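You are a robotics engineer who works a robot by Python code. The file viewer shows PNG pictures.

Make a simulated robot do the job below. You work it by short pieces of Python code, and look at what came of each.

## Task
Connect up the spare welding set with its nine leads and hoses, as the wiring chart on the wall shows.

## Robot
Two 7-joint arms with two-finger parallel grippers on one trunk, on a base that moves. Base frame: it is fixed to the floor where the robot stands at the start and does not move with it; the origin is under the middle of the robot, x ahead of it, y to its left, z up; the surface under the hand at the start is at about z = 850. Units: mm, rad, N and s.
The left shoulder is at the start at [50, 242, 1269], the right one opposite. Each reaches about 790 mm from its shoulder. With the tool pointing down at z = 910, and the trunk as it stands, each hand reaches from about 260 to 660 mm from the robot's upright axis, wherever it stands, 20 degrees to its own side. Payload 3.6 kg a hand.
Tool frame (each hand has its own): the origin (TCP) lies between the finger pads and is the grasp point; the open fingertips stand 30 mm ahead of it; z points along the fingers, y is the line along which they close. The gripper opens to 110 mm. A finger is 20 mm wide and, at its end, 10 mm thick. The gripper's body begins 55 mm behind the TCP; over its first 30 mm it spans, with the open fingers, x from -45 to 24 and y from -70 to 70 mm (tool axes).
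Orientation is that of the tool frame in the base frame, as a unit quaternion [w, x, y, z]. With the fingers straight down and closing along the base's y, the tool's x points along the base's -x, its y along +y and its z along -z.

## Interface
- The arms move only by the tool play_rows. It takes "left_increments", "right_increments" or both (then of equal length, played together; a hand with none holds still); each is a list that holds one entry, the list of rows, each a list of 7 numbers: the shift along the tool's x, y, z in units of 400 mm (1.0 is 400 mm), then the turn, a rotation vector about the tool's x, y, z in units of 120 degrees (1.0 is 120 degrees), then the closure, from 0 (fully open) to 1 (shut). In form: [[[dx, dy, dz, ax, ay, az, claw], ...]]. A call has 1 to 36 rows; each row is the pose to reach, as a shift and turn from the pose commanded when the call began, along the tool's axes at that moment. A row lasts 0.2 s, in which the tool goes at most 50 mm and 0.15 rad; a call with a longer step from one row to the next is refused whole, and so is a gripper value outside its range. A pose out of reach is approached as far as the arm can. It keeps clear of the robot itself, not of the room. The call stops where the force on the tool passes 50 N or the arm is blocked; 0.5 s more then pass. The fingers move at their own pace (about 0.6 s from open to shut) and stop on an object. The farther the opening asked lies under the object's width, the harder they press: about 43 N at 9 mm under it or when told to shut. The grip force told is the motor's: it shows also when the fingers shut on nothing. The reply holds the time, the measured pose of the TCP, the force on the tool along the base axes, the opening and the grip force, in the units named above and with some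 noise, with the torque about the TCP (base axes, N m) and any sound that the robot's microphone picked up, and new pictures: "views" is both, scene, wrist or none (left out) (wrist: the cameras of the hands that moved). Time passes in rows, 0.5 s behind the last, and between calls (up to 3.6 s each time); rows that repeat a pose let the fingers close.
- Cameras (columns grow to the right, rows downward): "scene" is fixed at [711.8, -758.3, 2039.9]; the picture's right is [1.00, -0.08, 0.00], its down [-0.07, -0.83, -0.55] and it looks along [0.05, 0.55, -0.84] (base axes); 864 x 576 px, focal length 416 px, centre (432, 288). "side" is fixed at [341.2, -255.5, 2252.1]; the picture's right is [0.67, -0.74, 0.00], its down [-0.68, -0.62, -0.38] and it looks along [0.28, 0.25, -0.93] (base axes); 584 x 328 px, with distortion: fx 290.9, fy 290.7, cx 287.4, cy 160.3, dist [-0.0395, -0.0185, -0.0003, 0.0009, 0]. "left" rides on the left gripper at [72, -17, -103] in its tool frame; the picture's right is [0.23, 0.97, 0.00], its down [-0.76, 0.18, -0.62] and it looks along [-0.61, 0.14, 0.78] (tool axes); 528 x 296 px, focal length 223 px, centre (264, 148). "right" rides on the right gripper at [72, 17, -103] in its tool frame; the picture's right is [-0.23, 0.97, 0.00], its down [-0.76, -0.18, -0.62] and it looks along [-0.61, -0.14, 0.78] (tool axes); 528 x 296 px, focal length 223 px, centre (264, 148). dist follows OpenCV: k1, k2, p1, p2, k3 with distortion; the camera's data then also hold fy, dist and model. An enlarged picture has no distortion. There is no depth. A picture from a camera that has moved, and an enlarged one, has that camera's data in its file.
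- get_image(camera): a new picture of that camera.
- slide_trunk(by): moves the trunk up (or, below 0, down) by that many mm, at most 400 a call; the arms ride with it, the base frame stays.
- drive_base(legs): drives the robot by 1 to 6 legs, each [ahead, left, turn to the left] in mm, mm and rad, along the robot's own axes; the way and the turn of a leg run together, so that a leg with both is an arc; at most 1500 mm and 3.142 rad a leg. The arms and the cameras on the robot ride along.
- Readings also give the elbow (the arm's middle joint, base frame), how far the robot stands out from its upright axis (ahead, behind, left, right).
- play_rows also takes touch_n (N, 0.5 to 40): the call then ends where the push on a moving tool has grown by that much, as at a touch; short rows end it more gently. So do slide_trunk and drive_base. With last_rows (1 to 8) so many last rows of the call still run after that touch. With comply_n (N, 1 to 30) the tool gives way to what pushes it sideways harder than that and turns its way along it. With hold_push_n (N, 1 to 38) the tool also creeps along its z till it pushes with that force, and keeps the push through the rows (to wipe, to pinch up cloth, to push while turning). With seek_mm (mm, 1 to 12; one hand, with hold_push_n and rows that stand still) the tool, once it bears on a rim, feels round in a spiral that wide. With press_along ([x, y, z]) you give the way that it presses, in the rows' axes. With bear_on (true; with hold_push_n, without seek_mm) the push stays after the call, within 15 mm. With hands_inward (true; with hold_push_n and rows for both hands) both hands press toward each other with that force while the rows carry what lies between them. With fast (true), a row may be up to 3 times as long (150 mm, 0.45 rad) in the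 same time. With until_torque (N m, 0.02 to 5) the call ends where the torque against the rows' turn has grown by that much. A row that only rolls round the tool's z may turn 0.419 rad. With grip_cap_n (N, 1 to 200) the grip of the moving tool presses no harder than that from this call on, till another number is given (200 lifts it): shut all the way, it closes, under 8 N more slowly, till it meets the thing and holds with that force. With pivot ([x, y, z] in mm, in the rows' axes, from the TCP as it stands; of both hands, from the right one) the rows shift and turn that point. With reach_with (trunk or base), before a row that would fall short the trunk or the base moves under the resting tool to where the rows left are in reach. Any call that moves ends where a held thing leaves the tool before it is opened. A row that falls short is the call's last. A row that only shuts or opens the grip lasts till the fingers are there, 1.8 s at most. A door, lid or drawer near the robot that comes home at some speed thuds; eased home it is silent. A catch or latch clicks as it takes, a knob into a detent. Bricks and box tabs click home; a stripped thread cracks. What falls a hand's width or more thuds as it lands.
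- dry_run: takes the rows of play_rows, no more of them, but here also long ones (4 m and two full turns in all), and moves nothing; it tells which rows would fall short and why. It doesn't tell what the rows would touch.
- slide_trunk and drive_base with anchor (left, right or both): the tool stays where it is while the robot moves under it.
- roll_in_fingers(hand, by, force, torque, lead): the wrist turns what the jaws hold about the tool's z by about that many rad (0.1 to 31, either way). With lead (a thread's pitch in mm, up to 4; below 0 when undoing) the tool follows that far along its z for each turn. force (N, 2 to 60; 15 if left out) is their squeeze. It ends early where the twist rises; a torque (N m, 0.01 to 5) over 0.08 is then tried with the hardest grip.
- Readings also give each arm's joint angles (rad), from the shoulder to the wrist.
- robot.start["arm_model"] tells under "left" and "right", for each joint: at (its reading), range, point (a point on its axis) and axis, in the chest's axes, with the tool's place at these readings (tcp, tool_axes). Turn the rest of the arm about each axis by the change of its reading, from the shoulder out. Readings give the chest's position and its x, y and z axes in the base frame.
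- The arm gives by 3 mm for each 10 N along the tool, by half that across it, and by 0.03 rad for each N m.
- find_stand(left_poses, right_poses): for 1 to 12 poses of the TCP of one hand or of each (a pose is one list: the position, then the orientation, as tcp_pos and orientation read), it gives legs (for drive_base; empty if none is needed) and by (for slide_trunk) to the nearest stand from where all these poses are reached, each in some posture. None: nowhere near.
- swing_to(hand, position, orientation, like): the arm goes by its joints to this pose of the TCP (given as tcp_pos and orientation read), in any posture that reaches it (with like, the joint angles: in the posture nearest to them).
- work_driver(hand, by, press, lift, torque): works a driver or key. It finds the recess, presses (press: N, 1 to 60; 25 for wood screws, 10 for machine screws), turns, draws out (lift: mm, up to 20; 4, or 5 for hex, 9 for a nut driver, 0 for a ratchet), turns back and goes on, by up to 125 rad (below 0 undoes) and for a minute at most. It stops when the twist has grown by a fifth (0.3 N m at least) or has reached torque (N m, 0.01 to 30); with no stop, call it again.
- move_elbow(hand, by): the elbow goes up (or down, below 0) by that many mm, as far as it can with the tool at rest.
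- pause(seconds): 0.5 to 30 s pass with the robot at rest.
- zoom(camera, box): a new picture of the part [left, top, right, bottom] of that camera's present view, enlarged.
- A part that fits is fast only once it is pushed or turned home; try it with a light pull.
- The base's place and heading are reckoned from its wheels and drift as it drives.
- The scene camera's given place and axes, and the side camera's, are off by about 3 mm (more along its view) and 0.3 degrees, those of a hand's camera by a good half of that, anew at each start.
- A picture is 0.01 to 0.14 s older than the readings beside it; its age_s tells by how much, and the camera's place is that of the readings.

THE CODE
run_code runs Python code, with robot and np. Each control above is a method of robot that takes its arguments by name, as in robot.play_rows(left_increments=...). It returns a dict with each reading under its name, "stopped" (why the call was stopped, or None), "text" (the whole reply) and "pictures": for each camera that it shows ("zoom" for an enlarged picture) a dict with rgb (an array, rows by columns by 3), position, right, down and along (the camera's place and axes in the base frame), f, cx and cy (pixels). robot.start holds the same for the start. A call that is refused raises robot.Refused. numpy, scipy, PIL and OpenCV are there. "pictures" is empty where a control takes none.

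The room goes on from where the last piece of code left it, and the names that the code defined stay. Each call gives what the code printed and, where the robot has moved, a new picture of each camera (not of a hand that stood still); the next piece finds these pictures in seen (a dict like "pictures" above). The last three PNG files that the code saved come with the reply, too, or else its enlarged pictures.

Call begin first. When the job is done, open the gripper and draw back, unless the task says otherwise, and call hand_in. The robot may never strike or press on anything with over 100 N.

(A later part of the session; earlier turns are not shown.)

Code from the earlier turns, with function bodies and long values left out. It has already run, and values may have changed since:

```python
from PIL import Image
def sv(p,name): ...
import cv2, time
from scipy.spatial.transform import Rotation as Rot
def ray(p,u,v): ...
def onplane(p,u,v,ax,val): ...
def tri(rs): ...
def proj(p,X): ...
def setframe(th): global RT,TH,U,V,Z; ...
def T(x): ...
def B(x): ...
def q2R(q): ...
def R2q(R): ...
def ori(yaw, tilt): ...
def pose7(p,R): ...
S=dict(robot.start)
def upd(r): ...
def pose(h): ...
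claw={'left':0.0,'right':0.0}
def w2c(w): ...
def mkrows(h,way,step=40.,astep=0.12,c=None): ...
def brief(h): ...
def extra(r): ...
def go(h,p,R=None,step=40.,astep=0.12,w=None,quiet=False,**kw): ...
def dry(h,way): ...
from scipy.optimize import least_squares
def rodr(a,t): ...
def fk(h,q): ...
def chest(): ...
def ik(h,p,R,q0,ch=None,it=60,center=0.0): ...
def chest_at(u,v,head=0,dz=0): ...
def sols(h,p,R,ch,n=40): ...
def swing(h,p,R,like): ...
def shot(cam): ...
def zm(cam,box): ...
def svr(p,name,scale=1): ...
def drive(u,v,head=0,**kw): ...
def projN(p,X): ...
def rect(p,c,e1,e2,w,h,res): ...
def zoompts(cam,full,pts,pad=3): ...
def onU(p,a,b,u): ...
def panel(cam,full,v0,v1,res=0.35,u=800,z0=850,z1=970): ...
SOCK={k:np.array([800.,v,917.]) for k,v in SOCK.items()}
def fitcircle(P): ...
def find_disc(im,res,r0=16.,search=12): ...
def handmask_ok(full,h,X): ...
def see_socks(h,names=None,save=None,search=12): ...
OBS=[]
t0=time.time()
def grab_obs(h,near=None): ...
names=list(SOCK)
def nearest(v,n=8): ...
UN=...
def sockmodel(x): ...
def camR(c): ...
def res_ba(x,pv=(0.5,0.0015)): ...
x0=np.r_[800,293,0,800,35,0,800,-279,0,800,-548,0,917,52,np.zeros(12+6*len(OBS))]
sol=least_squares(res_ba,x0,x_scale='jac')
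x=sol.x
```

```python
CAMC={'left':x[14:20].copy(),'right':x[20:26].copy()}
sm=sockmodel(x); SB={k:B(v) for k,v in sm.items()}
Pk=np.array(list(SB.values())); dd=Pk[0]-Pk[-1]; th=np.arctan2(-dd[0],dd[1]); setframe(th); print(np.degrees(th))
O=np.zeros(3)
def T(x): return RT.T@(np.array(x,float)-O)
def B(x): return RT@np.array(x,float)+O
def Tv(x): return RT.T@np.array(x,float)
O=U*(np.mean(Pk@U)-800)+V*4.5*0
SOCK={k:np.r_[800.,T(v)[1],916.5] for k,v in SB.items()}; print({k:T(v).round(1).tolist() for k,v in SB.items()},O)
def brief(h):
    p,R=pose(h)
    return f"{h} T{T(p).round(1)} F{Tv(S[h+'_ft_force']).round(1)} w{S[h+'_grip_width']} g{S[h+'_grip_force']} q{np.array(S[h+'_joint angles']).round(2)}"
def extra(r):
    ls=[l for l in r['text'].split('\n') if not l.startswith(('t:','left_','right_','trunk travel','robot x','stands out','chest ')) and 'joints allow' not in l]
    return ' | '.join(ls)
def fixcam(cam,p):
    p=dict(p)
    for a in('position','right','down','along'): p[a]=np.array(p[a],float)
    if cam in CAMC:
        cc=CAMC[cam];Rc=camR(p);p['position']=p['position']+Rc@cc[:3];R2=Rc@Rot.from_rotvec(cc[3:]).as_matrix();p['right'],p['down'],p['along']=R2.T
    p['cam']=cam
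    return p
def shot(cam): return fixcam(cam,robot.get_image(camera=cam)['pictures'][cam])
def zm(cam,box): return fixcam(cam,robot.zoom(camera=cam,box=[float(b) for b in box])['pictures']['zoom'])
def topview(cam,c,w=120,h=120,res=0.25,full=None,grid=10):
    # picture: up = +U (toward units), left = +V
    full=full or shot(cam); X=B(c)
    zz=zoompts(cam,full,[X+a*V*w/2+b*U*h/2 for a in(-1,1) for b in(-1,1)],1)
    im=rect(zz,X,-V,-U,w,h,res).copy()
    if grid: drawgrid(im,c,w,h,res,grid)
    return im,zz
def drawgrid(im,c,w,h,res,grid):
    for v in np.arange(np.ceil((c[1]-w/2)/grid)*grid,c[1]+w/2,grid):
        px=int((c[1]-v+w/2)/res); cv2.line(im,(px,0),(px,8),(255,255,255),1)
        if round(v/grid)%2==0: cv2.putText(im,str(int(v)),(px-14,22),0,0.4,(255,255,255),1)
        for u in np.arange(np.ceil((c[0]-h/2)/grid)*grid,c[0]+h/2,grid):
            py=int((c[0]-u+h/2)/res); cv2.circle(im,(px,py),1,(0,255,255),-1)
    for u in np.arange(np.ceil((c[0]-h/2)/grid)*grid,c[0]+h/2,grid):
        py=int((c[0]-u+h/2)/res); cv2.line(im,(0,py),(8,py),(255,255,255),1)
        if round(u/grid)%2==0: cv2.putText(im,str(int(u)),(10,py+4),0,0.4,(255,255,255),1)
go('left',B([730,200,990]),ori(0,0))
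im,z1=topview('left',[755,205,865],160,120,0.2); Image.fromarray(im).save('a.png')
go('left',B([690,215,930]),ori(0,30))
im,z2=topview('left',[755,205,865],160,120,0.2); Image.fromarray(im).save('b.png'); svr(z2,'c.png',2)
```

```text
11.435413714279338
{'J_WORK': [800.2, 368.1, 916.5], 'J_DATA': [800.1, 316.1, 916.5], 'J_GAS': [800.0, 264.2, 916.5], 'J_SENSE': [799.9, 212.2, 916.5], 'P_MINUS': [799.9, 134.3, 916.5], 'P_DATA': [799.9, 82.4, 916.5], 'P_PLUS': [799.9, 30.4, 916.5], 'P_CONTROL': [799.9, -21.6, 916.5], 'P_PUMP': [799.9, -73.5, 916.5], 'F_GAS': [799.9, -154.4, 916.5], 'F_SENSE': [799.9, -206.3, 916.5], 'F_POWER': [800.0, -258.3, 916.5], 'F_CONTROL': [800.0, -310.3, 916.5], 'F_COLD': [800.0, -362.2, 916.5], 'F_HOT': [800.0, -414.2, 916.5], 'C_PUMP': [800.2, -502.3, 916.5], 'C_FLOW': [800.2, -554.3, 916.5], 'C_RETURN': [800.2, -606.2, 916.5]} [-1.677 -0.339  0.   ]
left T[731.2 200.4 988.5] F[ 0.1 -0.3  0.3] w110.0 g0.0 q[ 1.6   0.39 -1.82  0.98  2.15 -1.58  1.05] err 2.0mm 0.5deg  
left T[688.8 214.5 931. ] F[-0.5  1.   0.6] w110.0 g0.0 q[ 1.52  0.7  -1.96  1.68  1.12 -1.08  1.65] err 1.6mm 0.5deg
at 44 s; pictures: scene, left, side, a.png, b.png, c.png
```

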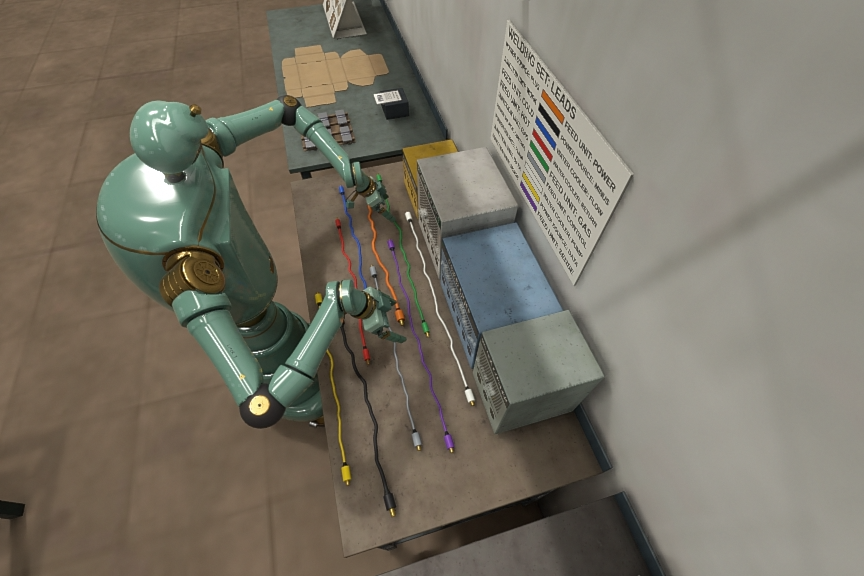

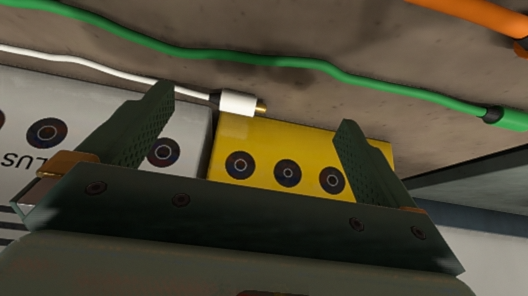

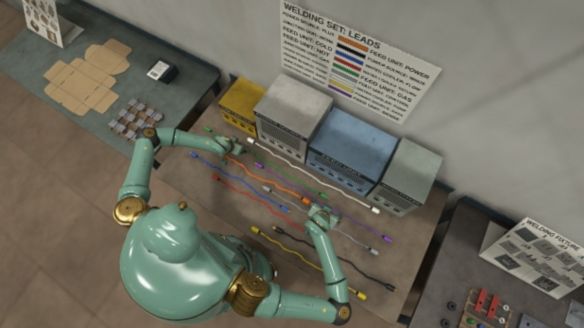

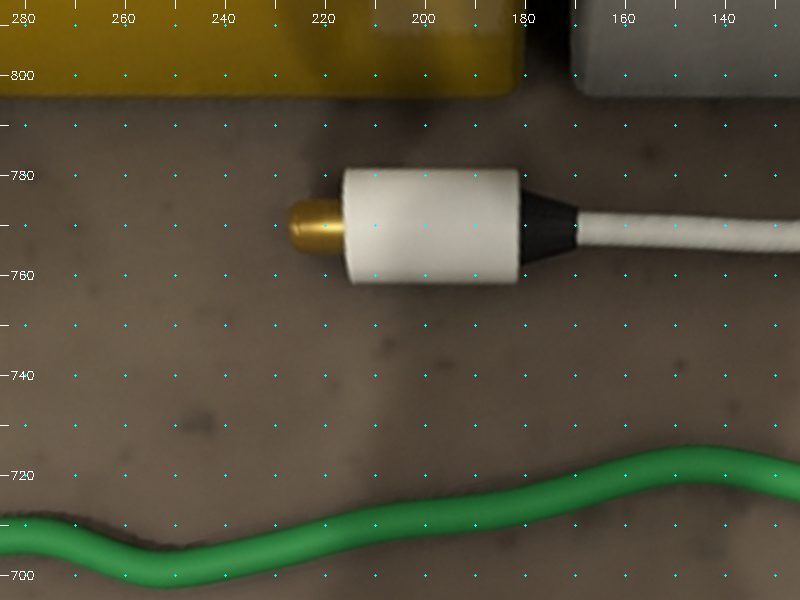

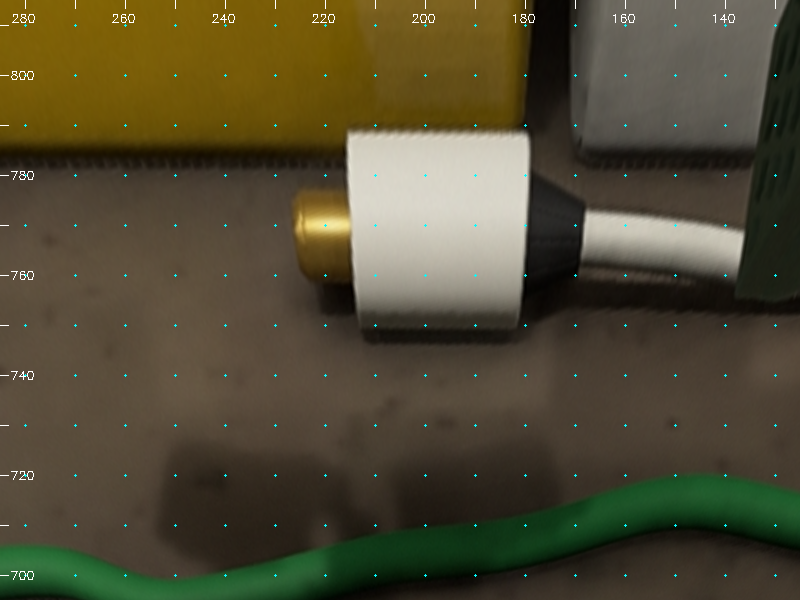

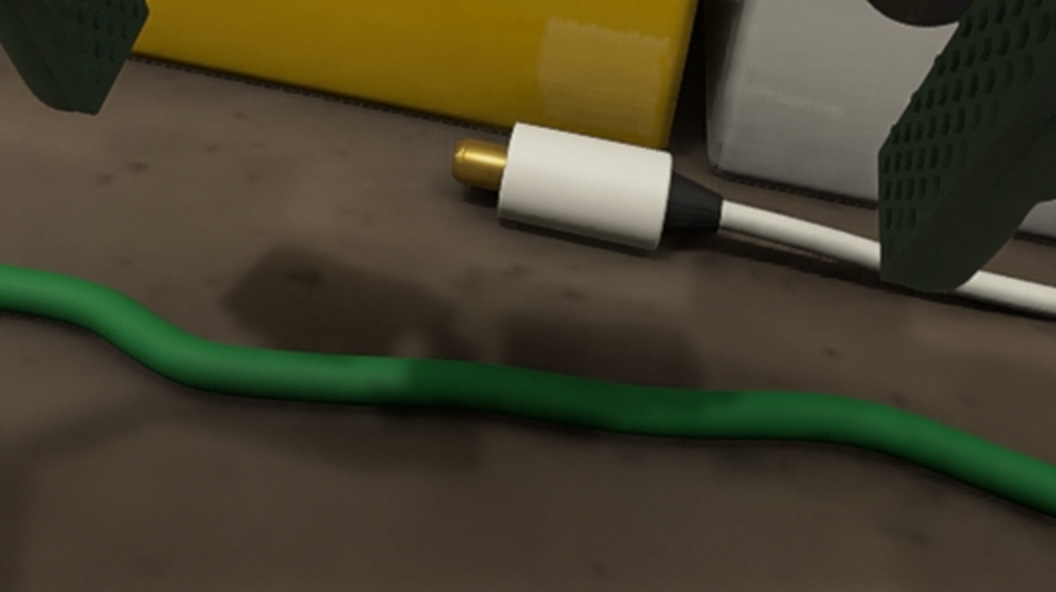

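```python
go('left',B([600,260,1000]),ori(0,30),w=0)
Rg=ori(-60,35)
go('left',B([450,330,960]),Rg)
go('left',B([450,330,898]),Rg)
r=go('left',B([450,330,876]),Rg,step=2,touch_n=3)
p,R_=pose('left'); print('low corner',T(p+R_@[10,0,30]))
go('left',B([450,330,905]),Rg)
z=zm('scene',[300,160,380,230]); sv(z,'a.png')
z=zm('left',[170,40,370,200]); svr(z,'b.png',2)
```

```text
left T[ 600.7  260.4 1001.3] F[ 0.4 -0.8 -0.4] w0.1 g33.5 q[ 1.66  1.04 -1.98  2.15  1.16 -1.27  1.72] err 1.5mm 0.1deg  
left T[449.9 331.5 958.2] F[ 0.6 -0.6 -0.2] w0.1 g33.2 q[ 1.59  1.68 -2.1   2.22  1.8  -0.67 -0.55] err 2.4mm 0.3deg  
left T[449.2 328.6 897.9] F[-0.8  0.7  0.1] w0.1 g33.4 q[ 1.47  1.53 -2.2   2.09  1.71 -0.4  -0.66] err 1.6mm 0.3deg  
left T[451.3 329.6 879.4] F[-0.7  0.1  1.3] w0.1 g33.5 q[ 1.42  1.48 -2.21  2.04  1.71 -0.32 -0.7 ] err 3.7mm 0.3deg stopped in row 11 (left hand): the force on the tool changed by as much as was asked; the commanded pose now lies on the row's line, as far along as the tool got stopped in row 11 (left hand): the force on the tool changed by as much as was asked; the commanded pose now lies on the row's line, as far along as the tool got
low corner [455.825 321.749 849.108]
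left T[450.7 330.3 906.1] F[ 0.2  0.7 -1.1] w0.1 g33.3 q[ 1.46  1.56 -2.17  2.12  1.68 -0.43 -0.6 ] err 1.4mm 0.5deg
at 52 s; pictures: scene, left, side, a.png, b.png
```

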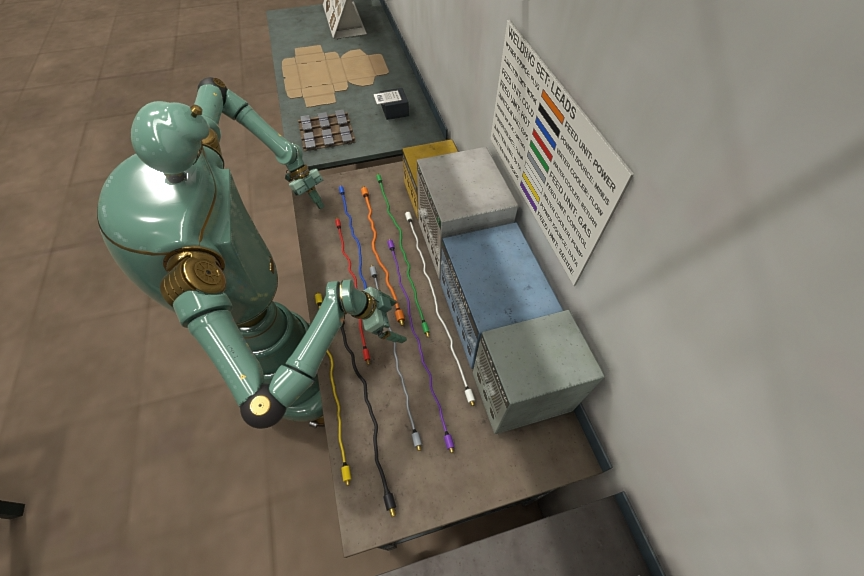

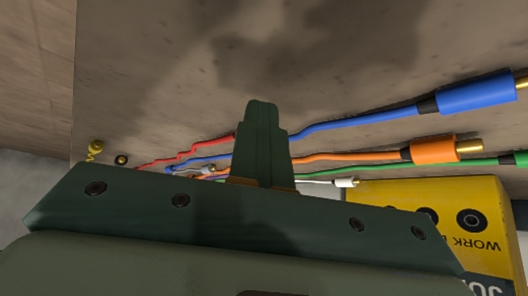

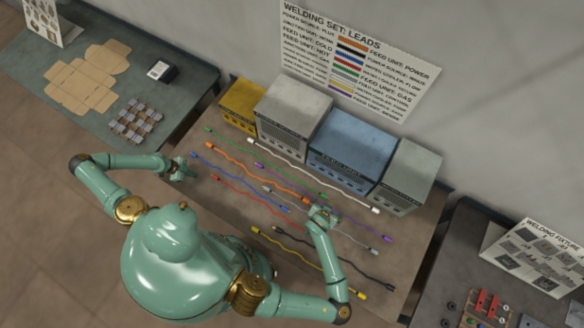

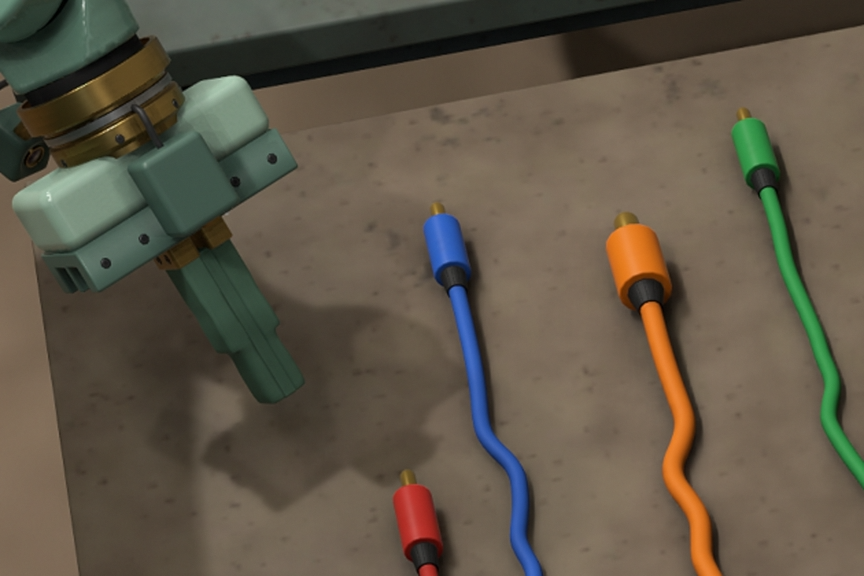

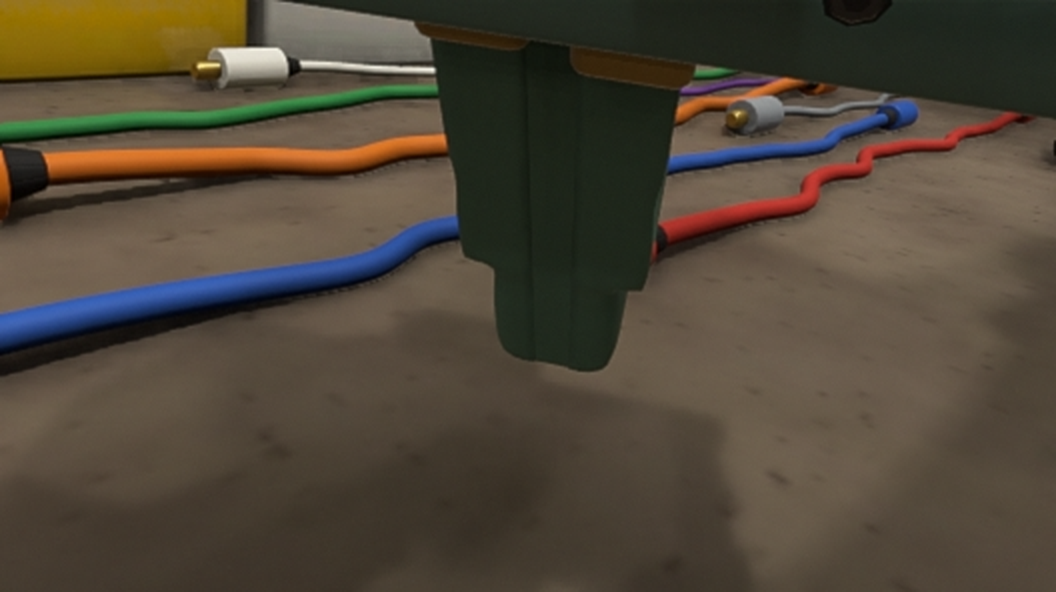

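```python
go('left',B([520,250,980]),ori(-20,35))
go('left',B([600,60,960]),ori(0,35))
go('right',B([600,-200,980]),ori(60,40))
go('right',B([600,-110,950]),ori(90,40))
def sideview(cam,h,yoff=0,w=260,hh=220,res=0.3,c=(-30,40)):
    # view onto the x-z plane of hand h; picture right = horizontal pin direction, up = Z
    p,R_=pose(h); d=np.cross(R_[:,1],Z); d/=np.linalg.norm(d); up=np.cross(d,R_[:,1])
    X=p+R_[:,1]*yoff+d*c[0]+up*c[1]; full=shot(cam)
    zz=zoompts(cam,full,[X+a*d*w/2+b*up*hh/2 for a in(-1,1) for b in(-1,1)],1)
    im=rect(zz,X,d,-up,w,hh,res).copy()
    def px(Q): return (int(round(((Q-X)@d+w/2)/res)),int(round((-(Q-X)@up+hh/2)/res)))
    return im,px
im,px=sideview('right','left',-5,w=140,hh=120,res=0.16,c=(-10,10))
p,R_=pose('left')
for xx in range(-20,21,10):
    for zz_ in range(-40,41,10): cv2.circle(im,px(p+R_@[xx,0,zz_]),3 if (xx or zz_) else 6,(255,255,0),-1)
Image.fromarray(im).save('a.png')
```

```text
left T[518.3 250.5 978.8] F[-0.3 -0.3 -0.5] w0.1 g33.3 q[ 1.45  1.29 -1.93  2.41  0.8  -1.07  1.43] err 2.1mm 0.4deg  
left T[598.8  59.5 961.3] F[0.5 0.4 0.5] w0.1 g32.9 q[ 1.36  0.43 -1.76  1.95  1.12 -1.72  2.21] err 1.9mm 0.5deg  
right T[ 599.7 -202.1  979.1] F[0.3 0.3 0.3] w109.9 g0.0 q[ 0.67  0.94 -0.8   1.93  1.6  -1.16 -0.05] err 2.3mm 0.4deg  
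right T[ 599.8 -108.6  951.2] F[-0.1 -0.3 -0.6] w109.9 g0.1 q[ 0.83  0.63 -0.94  1.64  1.88 -1.42 -0.49] err 1.8mm 0.4deg
at 60 s; pictures: scene, right, left, side, a.png
```

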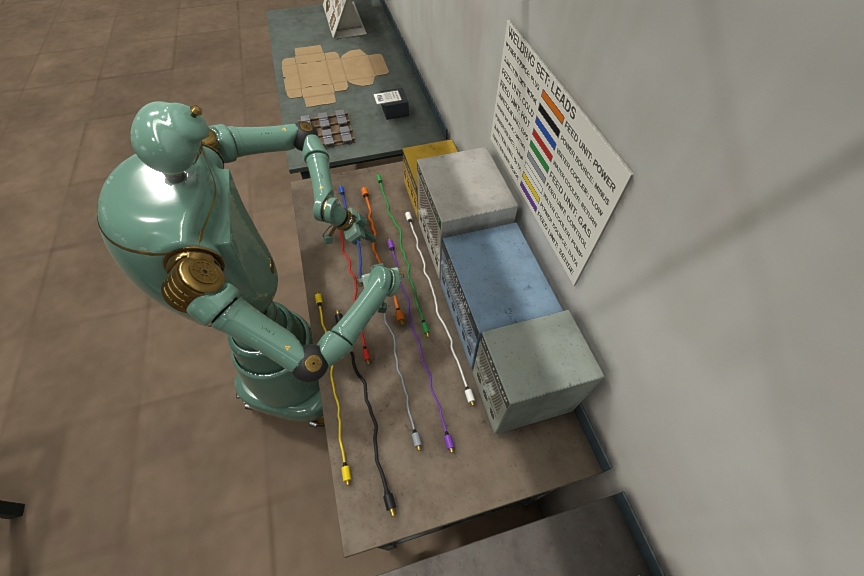

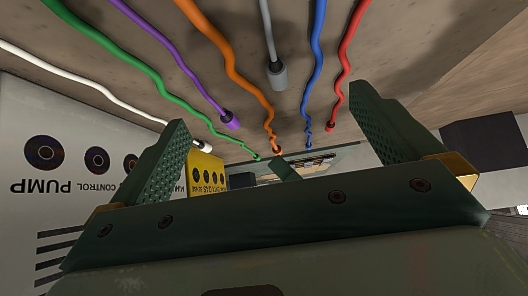

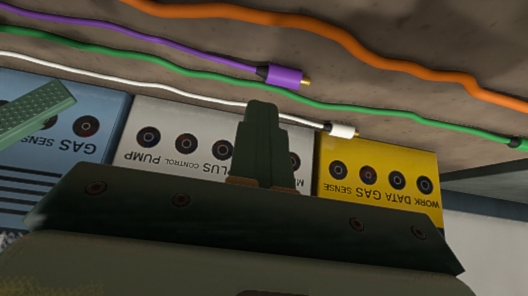

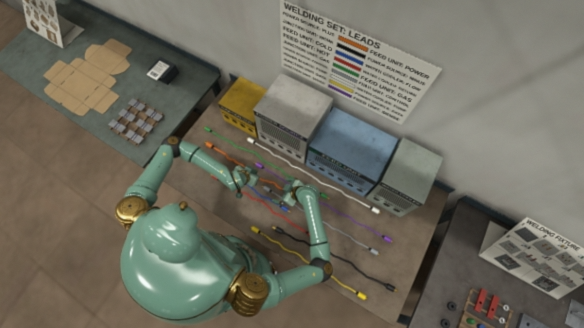

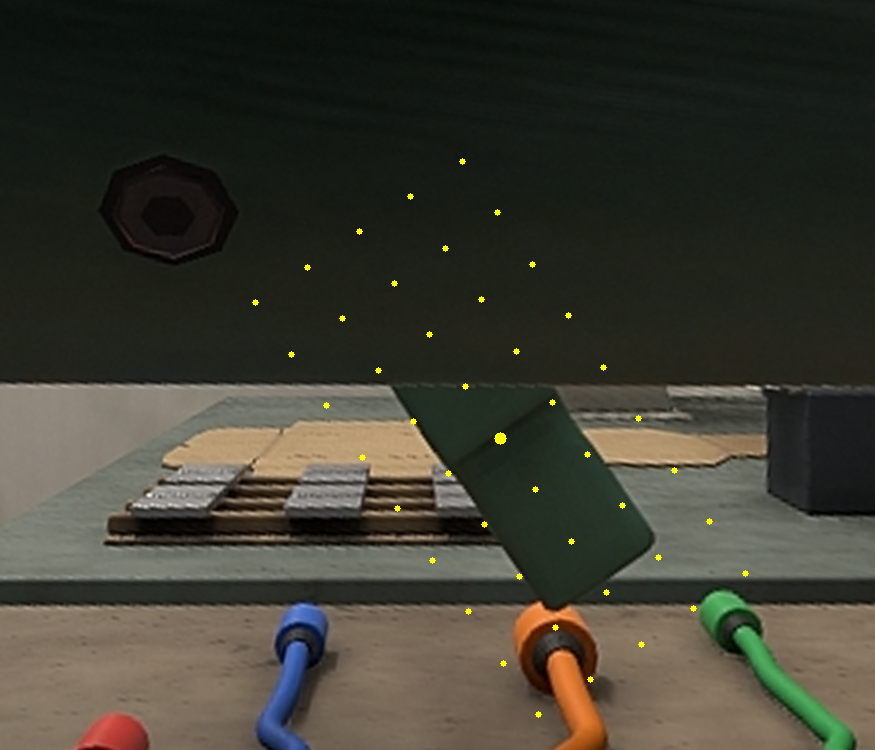

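```python
go('right',B([560,-300,1030]),ori(20,35))
Rg=ori(0,30)
go('left',B([745,157,930]),Rg)
go('left',B([770,157,905]),Rg,step=15)
go('left',B([772.5,157,900]),Rg,step=5)
z=zm('left',[170,40,370,200]); svr(z,'a.png',2)
z=zm('scene',[380,190,450,250]); sv(z,'b.png')
```

```text
right T[ 558.7 -301.3 1028.3] F[ 0.  -0.4  0.5] w109.9 g0.1 q[ 0.6   1.3  -0.73  2.29  1.27 -1.24  0.95] err 2.5mm 0.1deg  
left T[746.7 156.4 932. ] F[ 0.1  0.1 -0.4] w0.1 g33.5 q[ 1.38  0.49 -1.71  1.37  1.19 -1.16  1.48] err 2.7mm 0.3deg  
left T[769.1 158.9 904.1] F[ 0.8  0.4 -0.7] w0.1 g33.8 q[ 1.33  0.4  -1.7   1.17  1.18 -1.06  1.35] err 2.3mm 0.5deg  
left T[771.8 155.3 901. ] F[-0.4 -0.5 -0.3] w0.1 g33.4 q[ 1.32  0.39 -1.7   1.12  1.2  -1.05  1.31] err 2.1mm 0.3deg
at 68 s; pictures: scene, right, left, side, a.png, b.png
```

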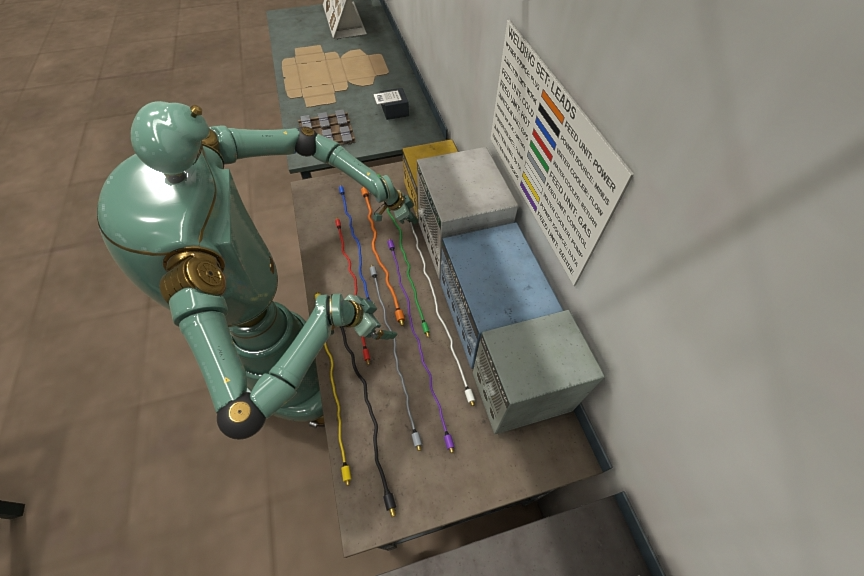

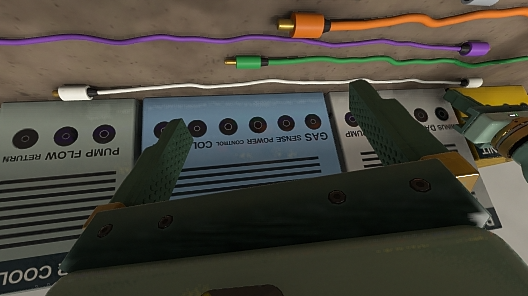

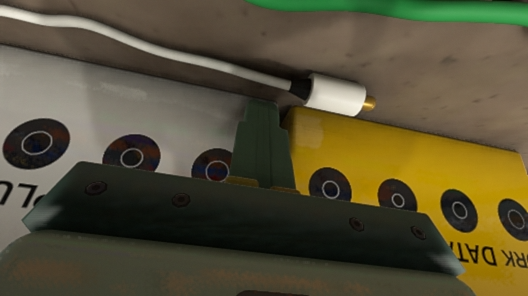

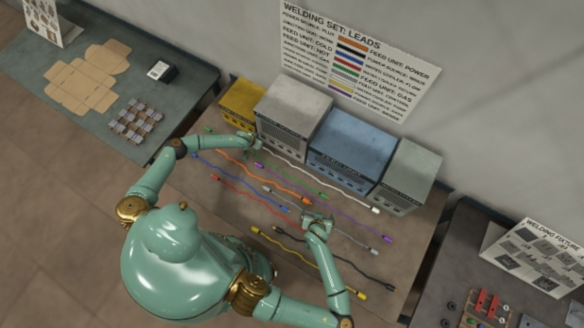

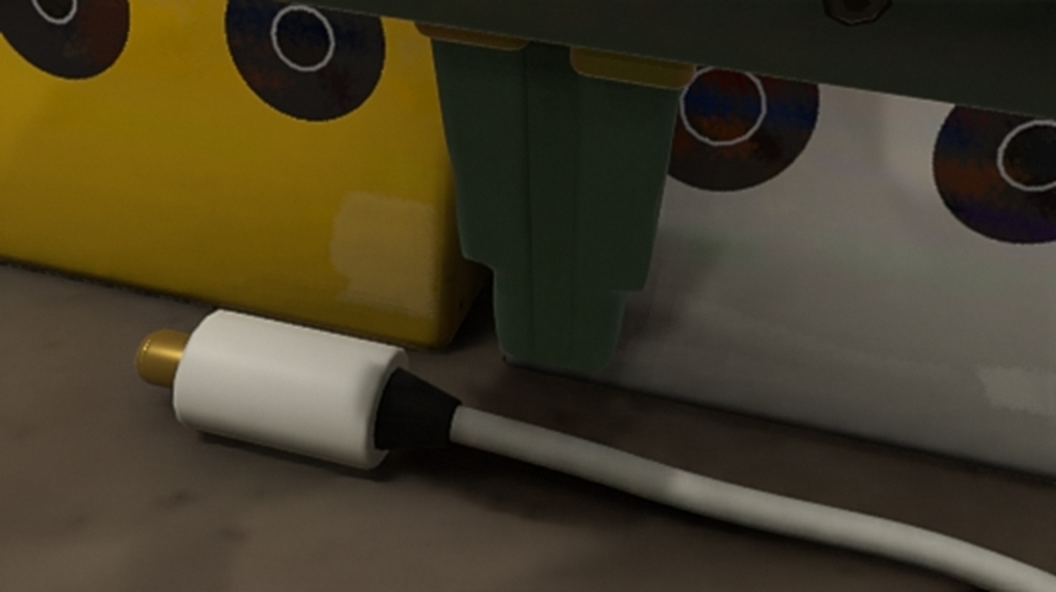

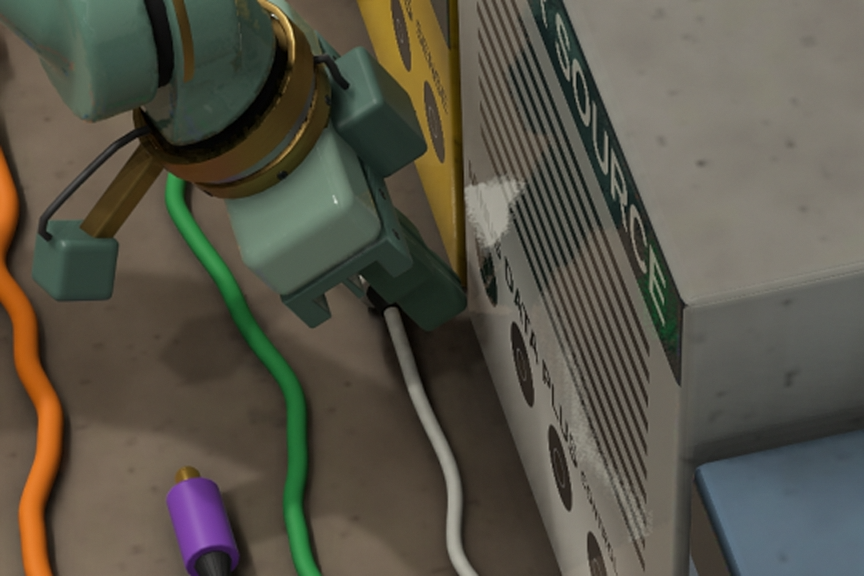

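```python
EST={}
def est(h): return EST.get(h) or pose(h)
def mkrows(h,way,step=40.,astep=0.12,c=None):
    p0,R0=est(h); rows=[]; pa,Ra=p0,R0
    c=claw[h] if c is None else c
    for (pb,Rb) in way:
        pb=np.array(pb,float); Rb=Ra if Rb is None else Rb
        rv=Rot.from_matrix(Ra.T@Rb).as_rotvec()
        n=max(1,int(np.ceil(max(np.linalg.norm(pb-pa)/step,np.linalg.norm(rv)/astep))))
        for i in range(1,n+1):
            p=pa+(pb-pa)*i/n; R=Ra@Rot.from_rotvec(rv*i/n).as_matrix()
            rows.append([float(x) for x in np.r_[R0.T@(p-p0)/400,Rot.from_matrix(R0.T@R).as_rotvec()/np.radians(120),c]])
        pa,Ra=pb,Rb
    return rows
def play(h,rows,**kw):
    p0,R0=est(h)
    r=upd(robot.play_rows(**{h+'_increments':[rows]},**kw))
    pt=p0+R0@np.array(rows[-1][:3])*400; Rt=R0@Rot.from_rotvec(np.array(rows[-1][3:6])*np.radians(120)).as_matrix()
    pp,RR=pose(h); rv=Rot.from_matrix(Rt.T@RR).as_rotvec()
    if r['stopped'] or np.linalg.norm(pp-pt)>12 or np.linalg.norm(rv)>0.06 or 'hold_push_n' in kw or 'comply_n' in kw: EST[h]=(pp,RR)
    else:
        k=0.3 if np.linalg.norm(S[h+'_ft_force'])<3.5 else 0.
        EST[h]=(pt+k*(pp-pt),Rt@Rot.from_rotvec(k*rv).as_matrix())
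    return r
def path(h,way,step=40.,astep=0.12,w=None,quiet=False,hold=0,**kw):
    if w is not None: claw[h]=w2c(w)
    way=[(np.array(p,float),R) for p,R in way]
    for i in range(len(way)):
        if way[i][1] is None: way[i]=(way[i][0],way[i-1][1] if i else est(h)[1])
    rows=mkrows(h,way,step,astep); rows+=[rows[-1]]*hold
    if len(rows)<=36: r=play(h,rows,**kw)
    else:
        for wp in way:
            for it in range(6):
                rows=mkrows(h,[wp],step,astep); r=play(h,rows[:36],**kw)
                if r['stopped'] or len(rows)<=36: break
            if r['stopped']: break
    p,R=way[-1]
    pp,RR=pose(h); e=np.linalg.norm(pp-p); ea=np.degrees(np.linalg.norm(Rot.from_matrix(RR.T@R).as_rotvec()))
    ex=extra(r)
    if not quiet or r['stopped'] or e>3 or ex: print(brief(h),f'err {e:.1f}mm {ea:.1f}deg',ex if (not r['stopped'] or r['stopped'] in ex) else r['stopped']+ex)
    r['err']=e
    return r
def go(h,p,R=None,**kw): return path(h,[(p,R)],**kw)
r=go('left',B([773,157,879]),Rg,step=2,touch_n=3)
zt=T(pose('left')[0])[2]+1.2
go('left',B([773,157,zt]),Rg,step=2)
go('left',B([735,160,zt]),Rg,step=4,touch_n=8)
z=zm('left',[170,20,370,200]); svr(z,'a.png',2)
```

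```text
left T[773.  157.6 880.7] F[-0.6  0.4  2.2] w0.1 g33.2 q[ 1.29  0.36 -1.69  1.06  1.18 -1.    1.28] err 1.8mm 0.2deg stopped in row 12 (left hand): the force on the tool changed by as much as was asked; the commanded pose now lies on the row's line, as far along as the tool got
left T[773.  157.2 883. ] F[-0.2 -0.3  0.3] w0.1 g32.9 q[ 1.29  0.36 -1.69  1.06  1.18 -1.    1.28] err 1.1mm 0.2deg 
left T[735.9 158.8 882.3] F[ 0.2 -0.2 -0.9] w0.1 g33.6 q[ 1.28  0.47 -1.7   1.3   1.09 -1.09  1.47] err 1.5mm 0.4deg
at 74 s; pictures: scene, left, side, a.png
```

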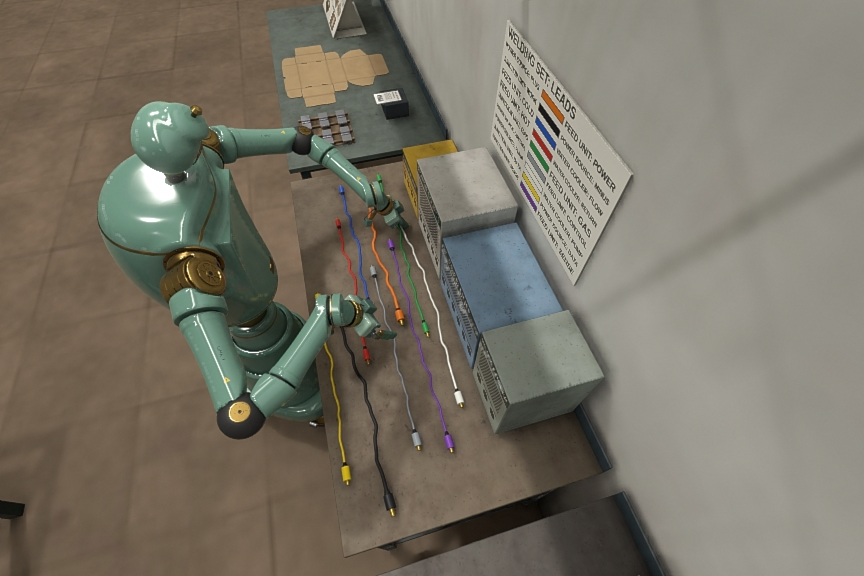

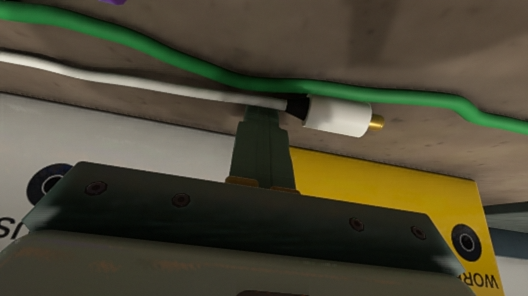

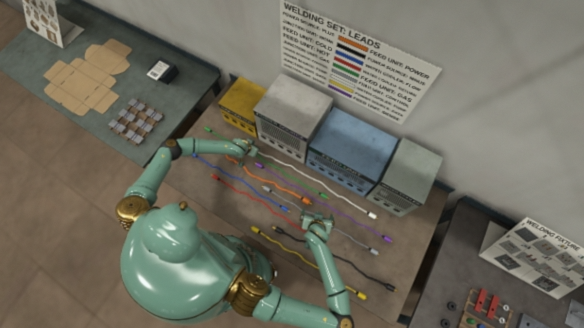

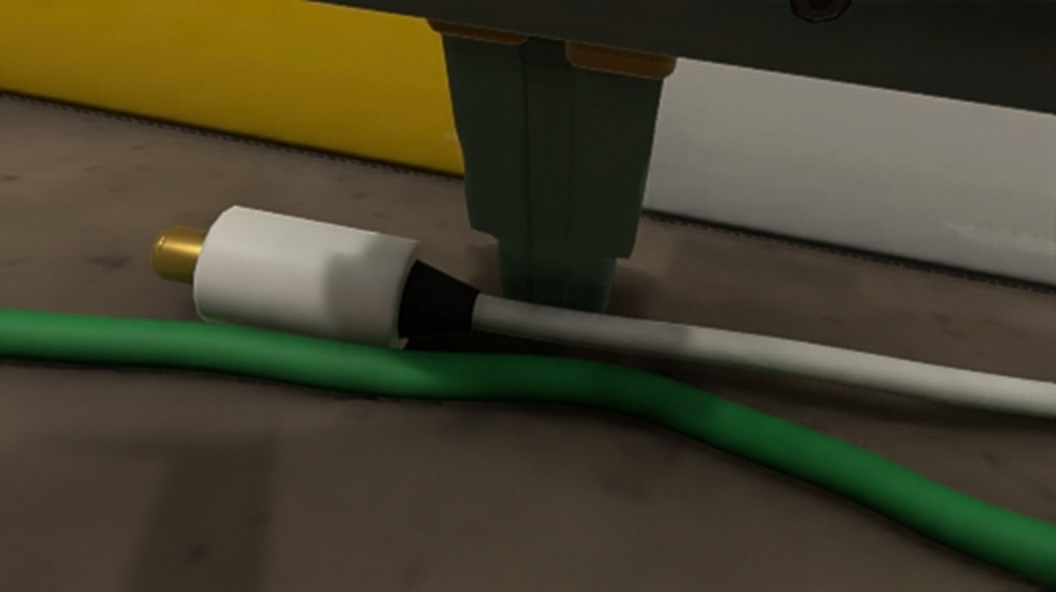

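```python
go('left',B([738,160,zt+5]),Rg,step=4)
go('left',B([735,160,930]),Rg,step=15)
go('left',B([690,190,990]),ori(0,0),w=60)
im,z1=topview('left',[735,190,865],200,140,0.2); Image.fromarray(im).save('a.png')
def overview(name='o.png',cam='scene',c=(610,-140,862),w=1400,h=540,res=1.0):
    full=shot(cam); X=BW(c); ims=[]
    n=3
    for i in range(n):
        cc=np.array(c,float); cc[1]=c[1]+w/2-(i+.5)*w/n; X=BW(cc)
        zz=zoompts(cam,full,[X+a*VW*w/n/2+b*UW*h/2 for a in(-1,1) for b in(-1,1)],1)
        ims.append(rect(zz,X,-VW,-UW,int(w/n/res)*res,h,res))
    im=np.hstack(ims).copy(); drawgrid(im,c,w,h,res,50); Image.fromarray(im).save(name); return im
# fixed cameras keep the frame of the start
thW=np.radians(11.1);UW=np.array([np.cos(thW),np.sin(thW),0]);VW=np.array([-np.sin(thW),np.cos(thW),0]);OW=np.zeros(3)
def BW(c): return OW+UW*c[0]+VW*c[1]+Z*c[2]
overview('b.png',w=1401);
```

```text
left T[738.3 159.1 884.9] F[-0.  -0.5 -0.1] w0.1 g33.5 q[ 1.28  0.47 -1.7   1.3   1.1  -1.1   1.46] err 2.2mm 0.4deg 
left T[735.1 160.5 932.3] F[ 0.3 -0.4  0.7] w0.1 g33.5 q[ 1.36  0.52 -1.69  1.42  1.18 -1.19  1.49] err 2.4mm 0.3deg 
left T[689.8 189.7 990. ] F[-0.1 -0.2 -0.1] w59.9 g0.0 q[ 1.52  0.52 -1.66  1.29  2.01 -1.67  1.3 ] err 0.3mm 0.3deg
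at 77 s; pictures: scene, left, side, a.png, b.png
```

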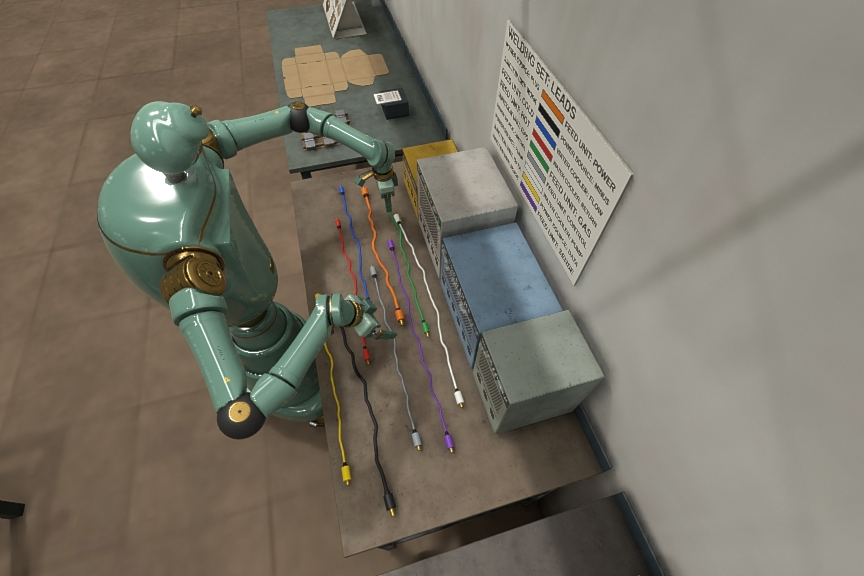

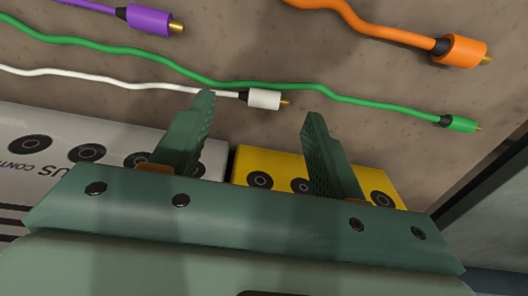

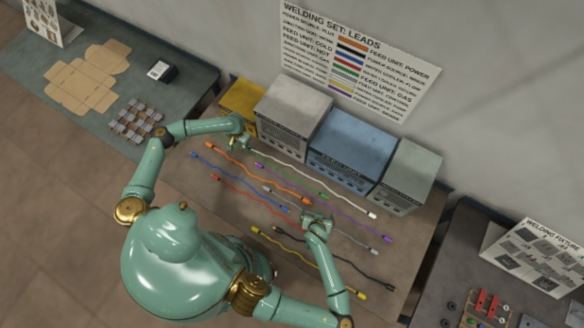

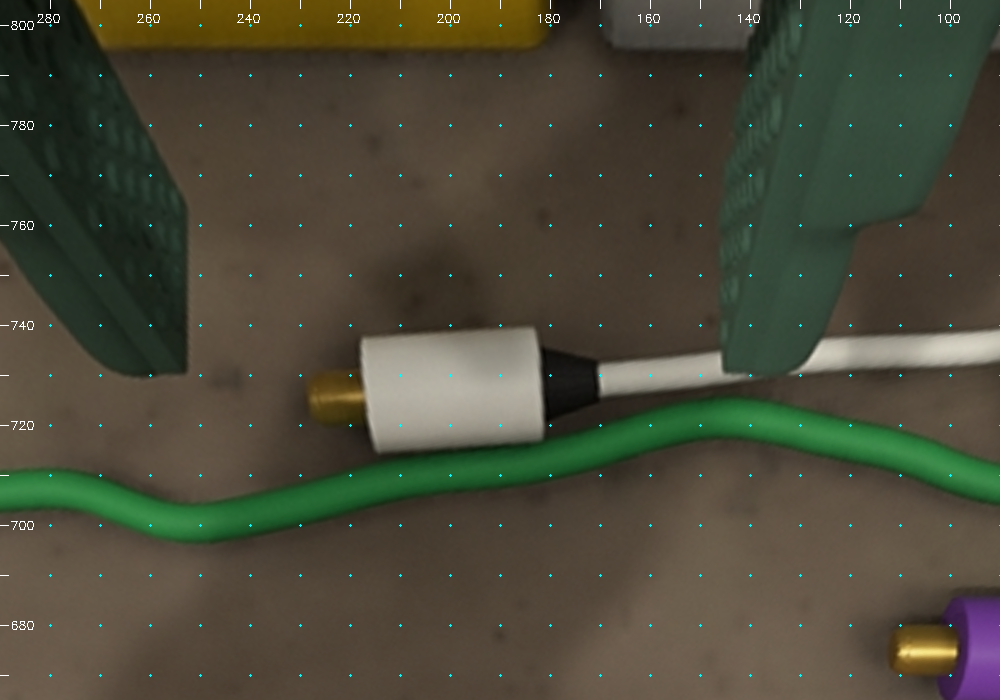

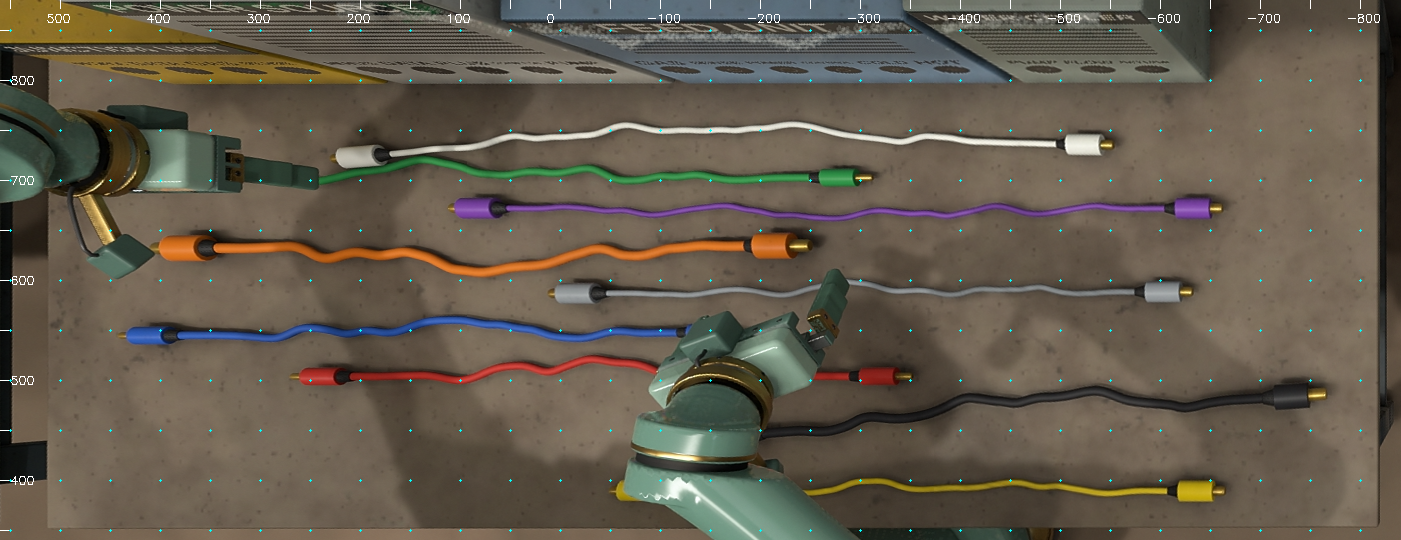

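```python
Rg=ori(0,30)
path('left',[(B([712,243,920]),Rg)],w=0)
go('left',B([712,243,892]),Rg,step=10)
go('left',B([712,243,882.5]),Rg,step=2,touch_n=3)
go('left',B([680,240,882.5]),Rg,step=4,touch_n=8)
path('left',[(B([684,240,888]),Rg),(B([684,240,930]),Rg)],step=12)
go('left',B([690,190,990]),ori(0,0),w=80)
im,z1=topview('left',[725,190,865],200,140,0.2); Image.fromarray(im).save('a.png')
```

```text
left T[711.8 243.1 919.9] F[-0.6 -0.9  0.5] w0.2 g33.2 q[ 1.3   0.75 -1.65  1.55  1.13 -1.13  1.4 ] err 0.3mm 0.3deg 
left T[712.3 243.4 892. ] F[ 0.7 -0.2 -0.5] w0.2 g33.3 q[ 1.27  0.72 -1.68  1.5   1.07 -1.05  1.4 ] err 0.4mm 0.3deg 
left T[712.7 243.8 882.8] F[ 0.5  0.8 -0.2] w0.2 g33.6 q[ 1.25  0.71 -1.68  1.47  1.05 -1.03  1.39] err 1.1mm 0.3deg 
left T[679.7 240.2 882.1] F[0.5 1.  1.1] w0.2 g33.1 q[ 1.22  0.77 -1.68  1.62  0.99 -1.09  1.49] err 0.5mm 0.3deg 
left T[683.7 240.2 931.4] F[ 0.2 -0.9 -0.2] w0.2 g33.5 q[ 1.32  0.82 -1.68  1.7   1.1  -1.18  1.49] err 1.4mm 0.3deg 
left T[690.9 190.4 989.5] F[-0.9 -0.1  0.5] w79.6 g0.1 q[ 1.53  0.53 -1.66  1.29  2.01 -1.67  1.28] err 1.2mm 0.3deg
at 86 s; pictures: scene, left, side, a.png
```

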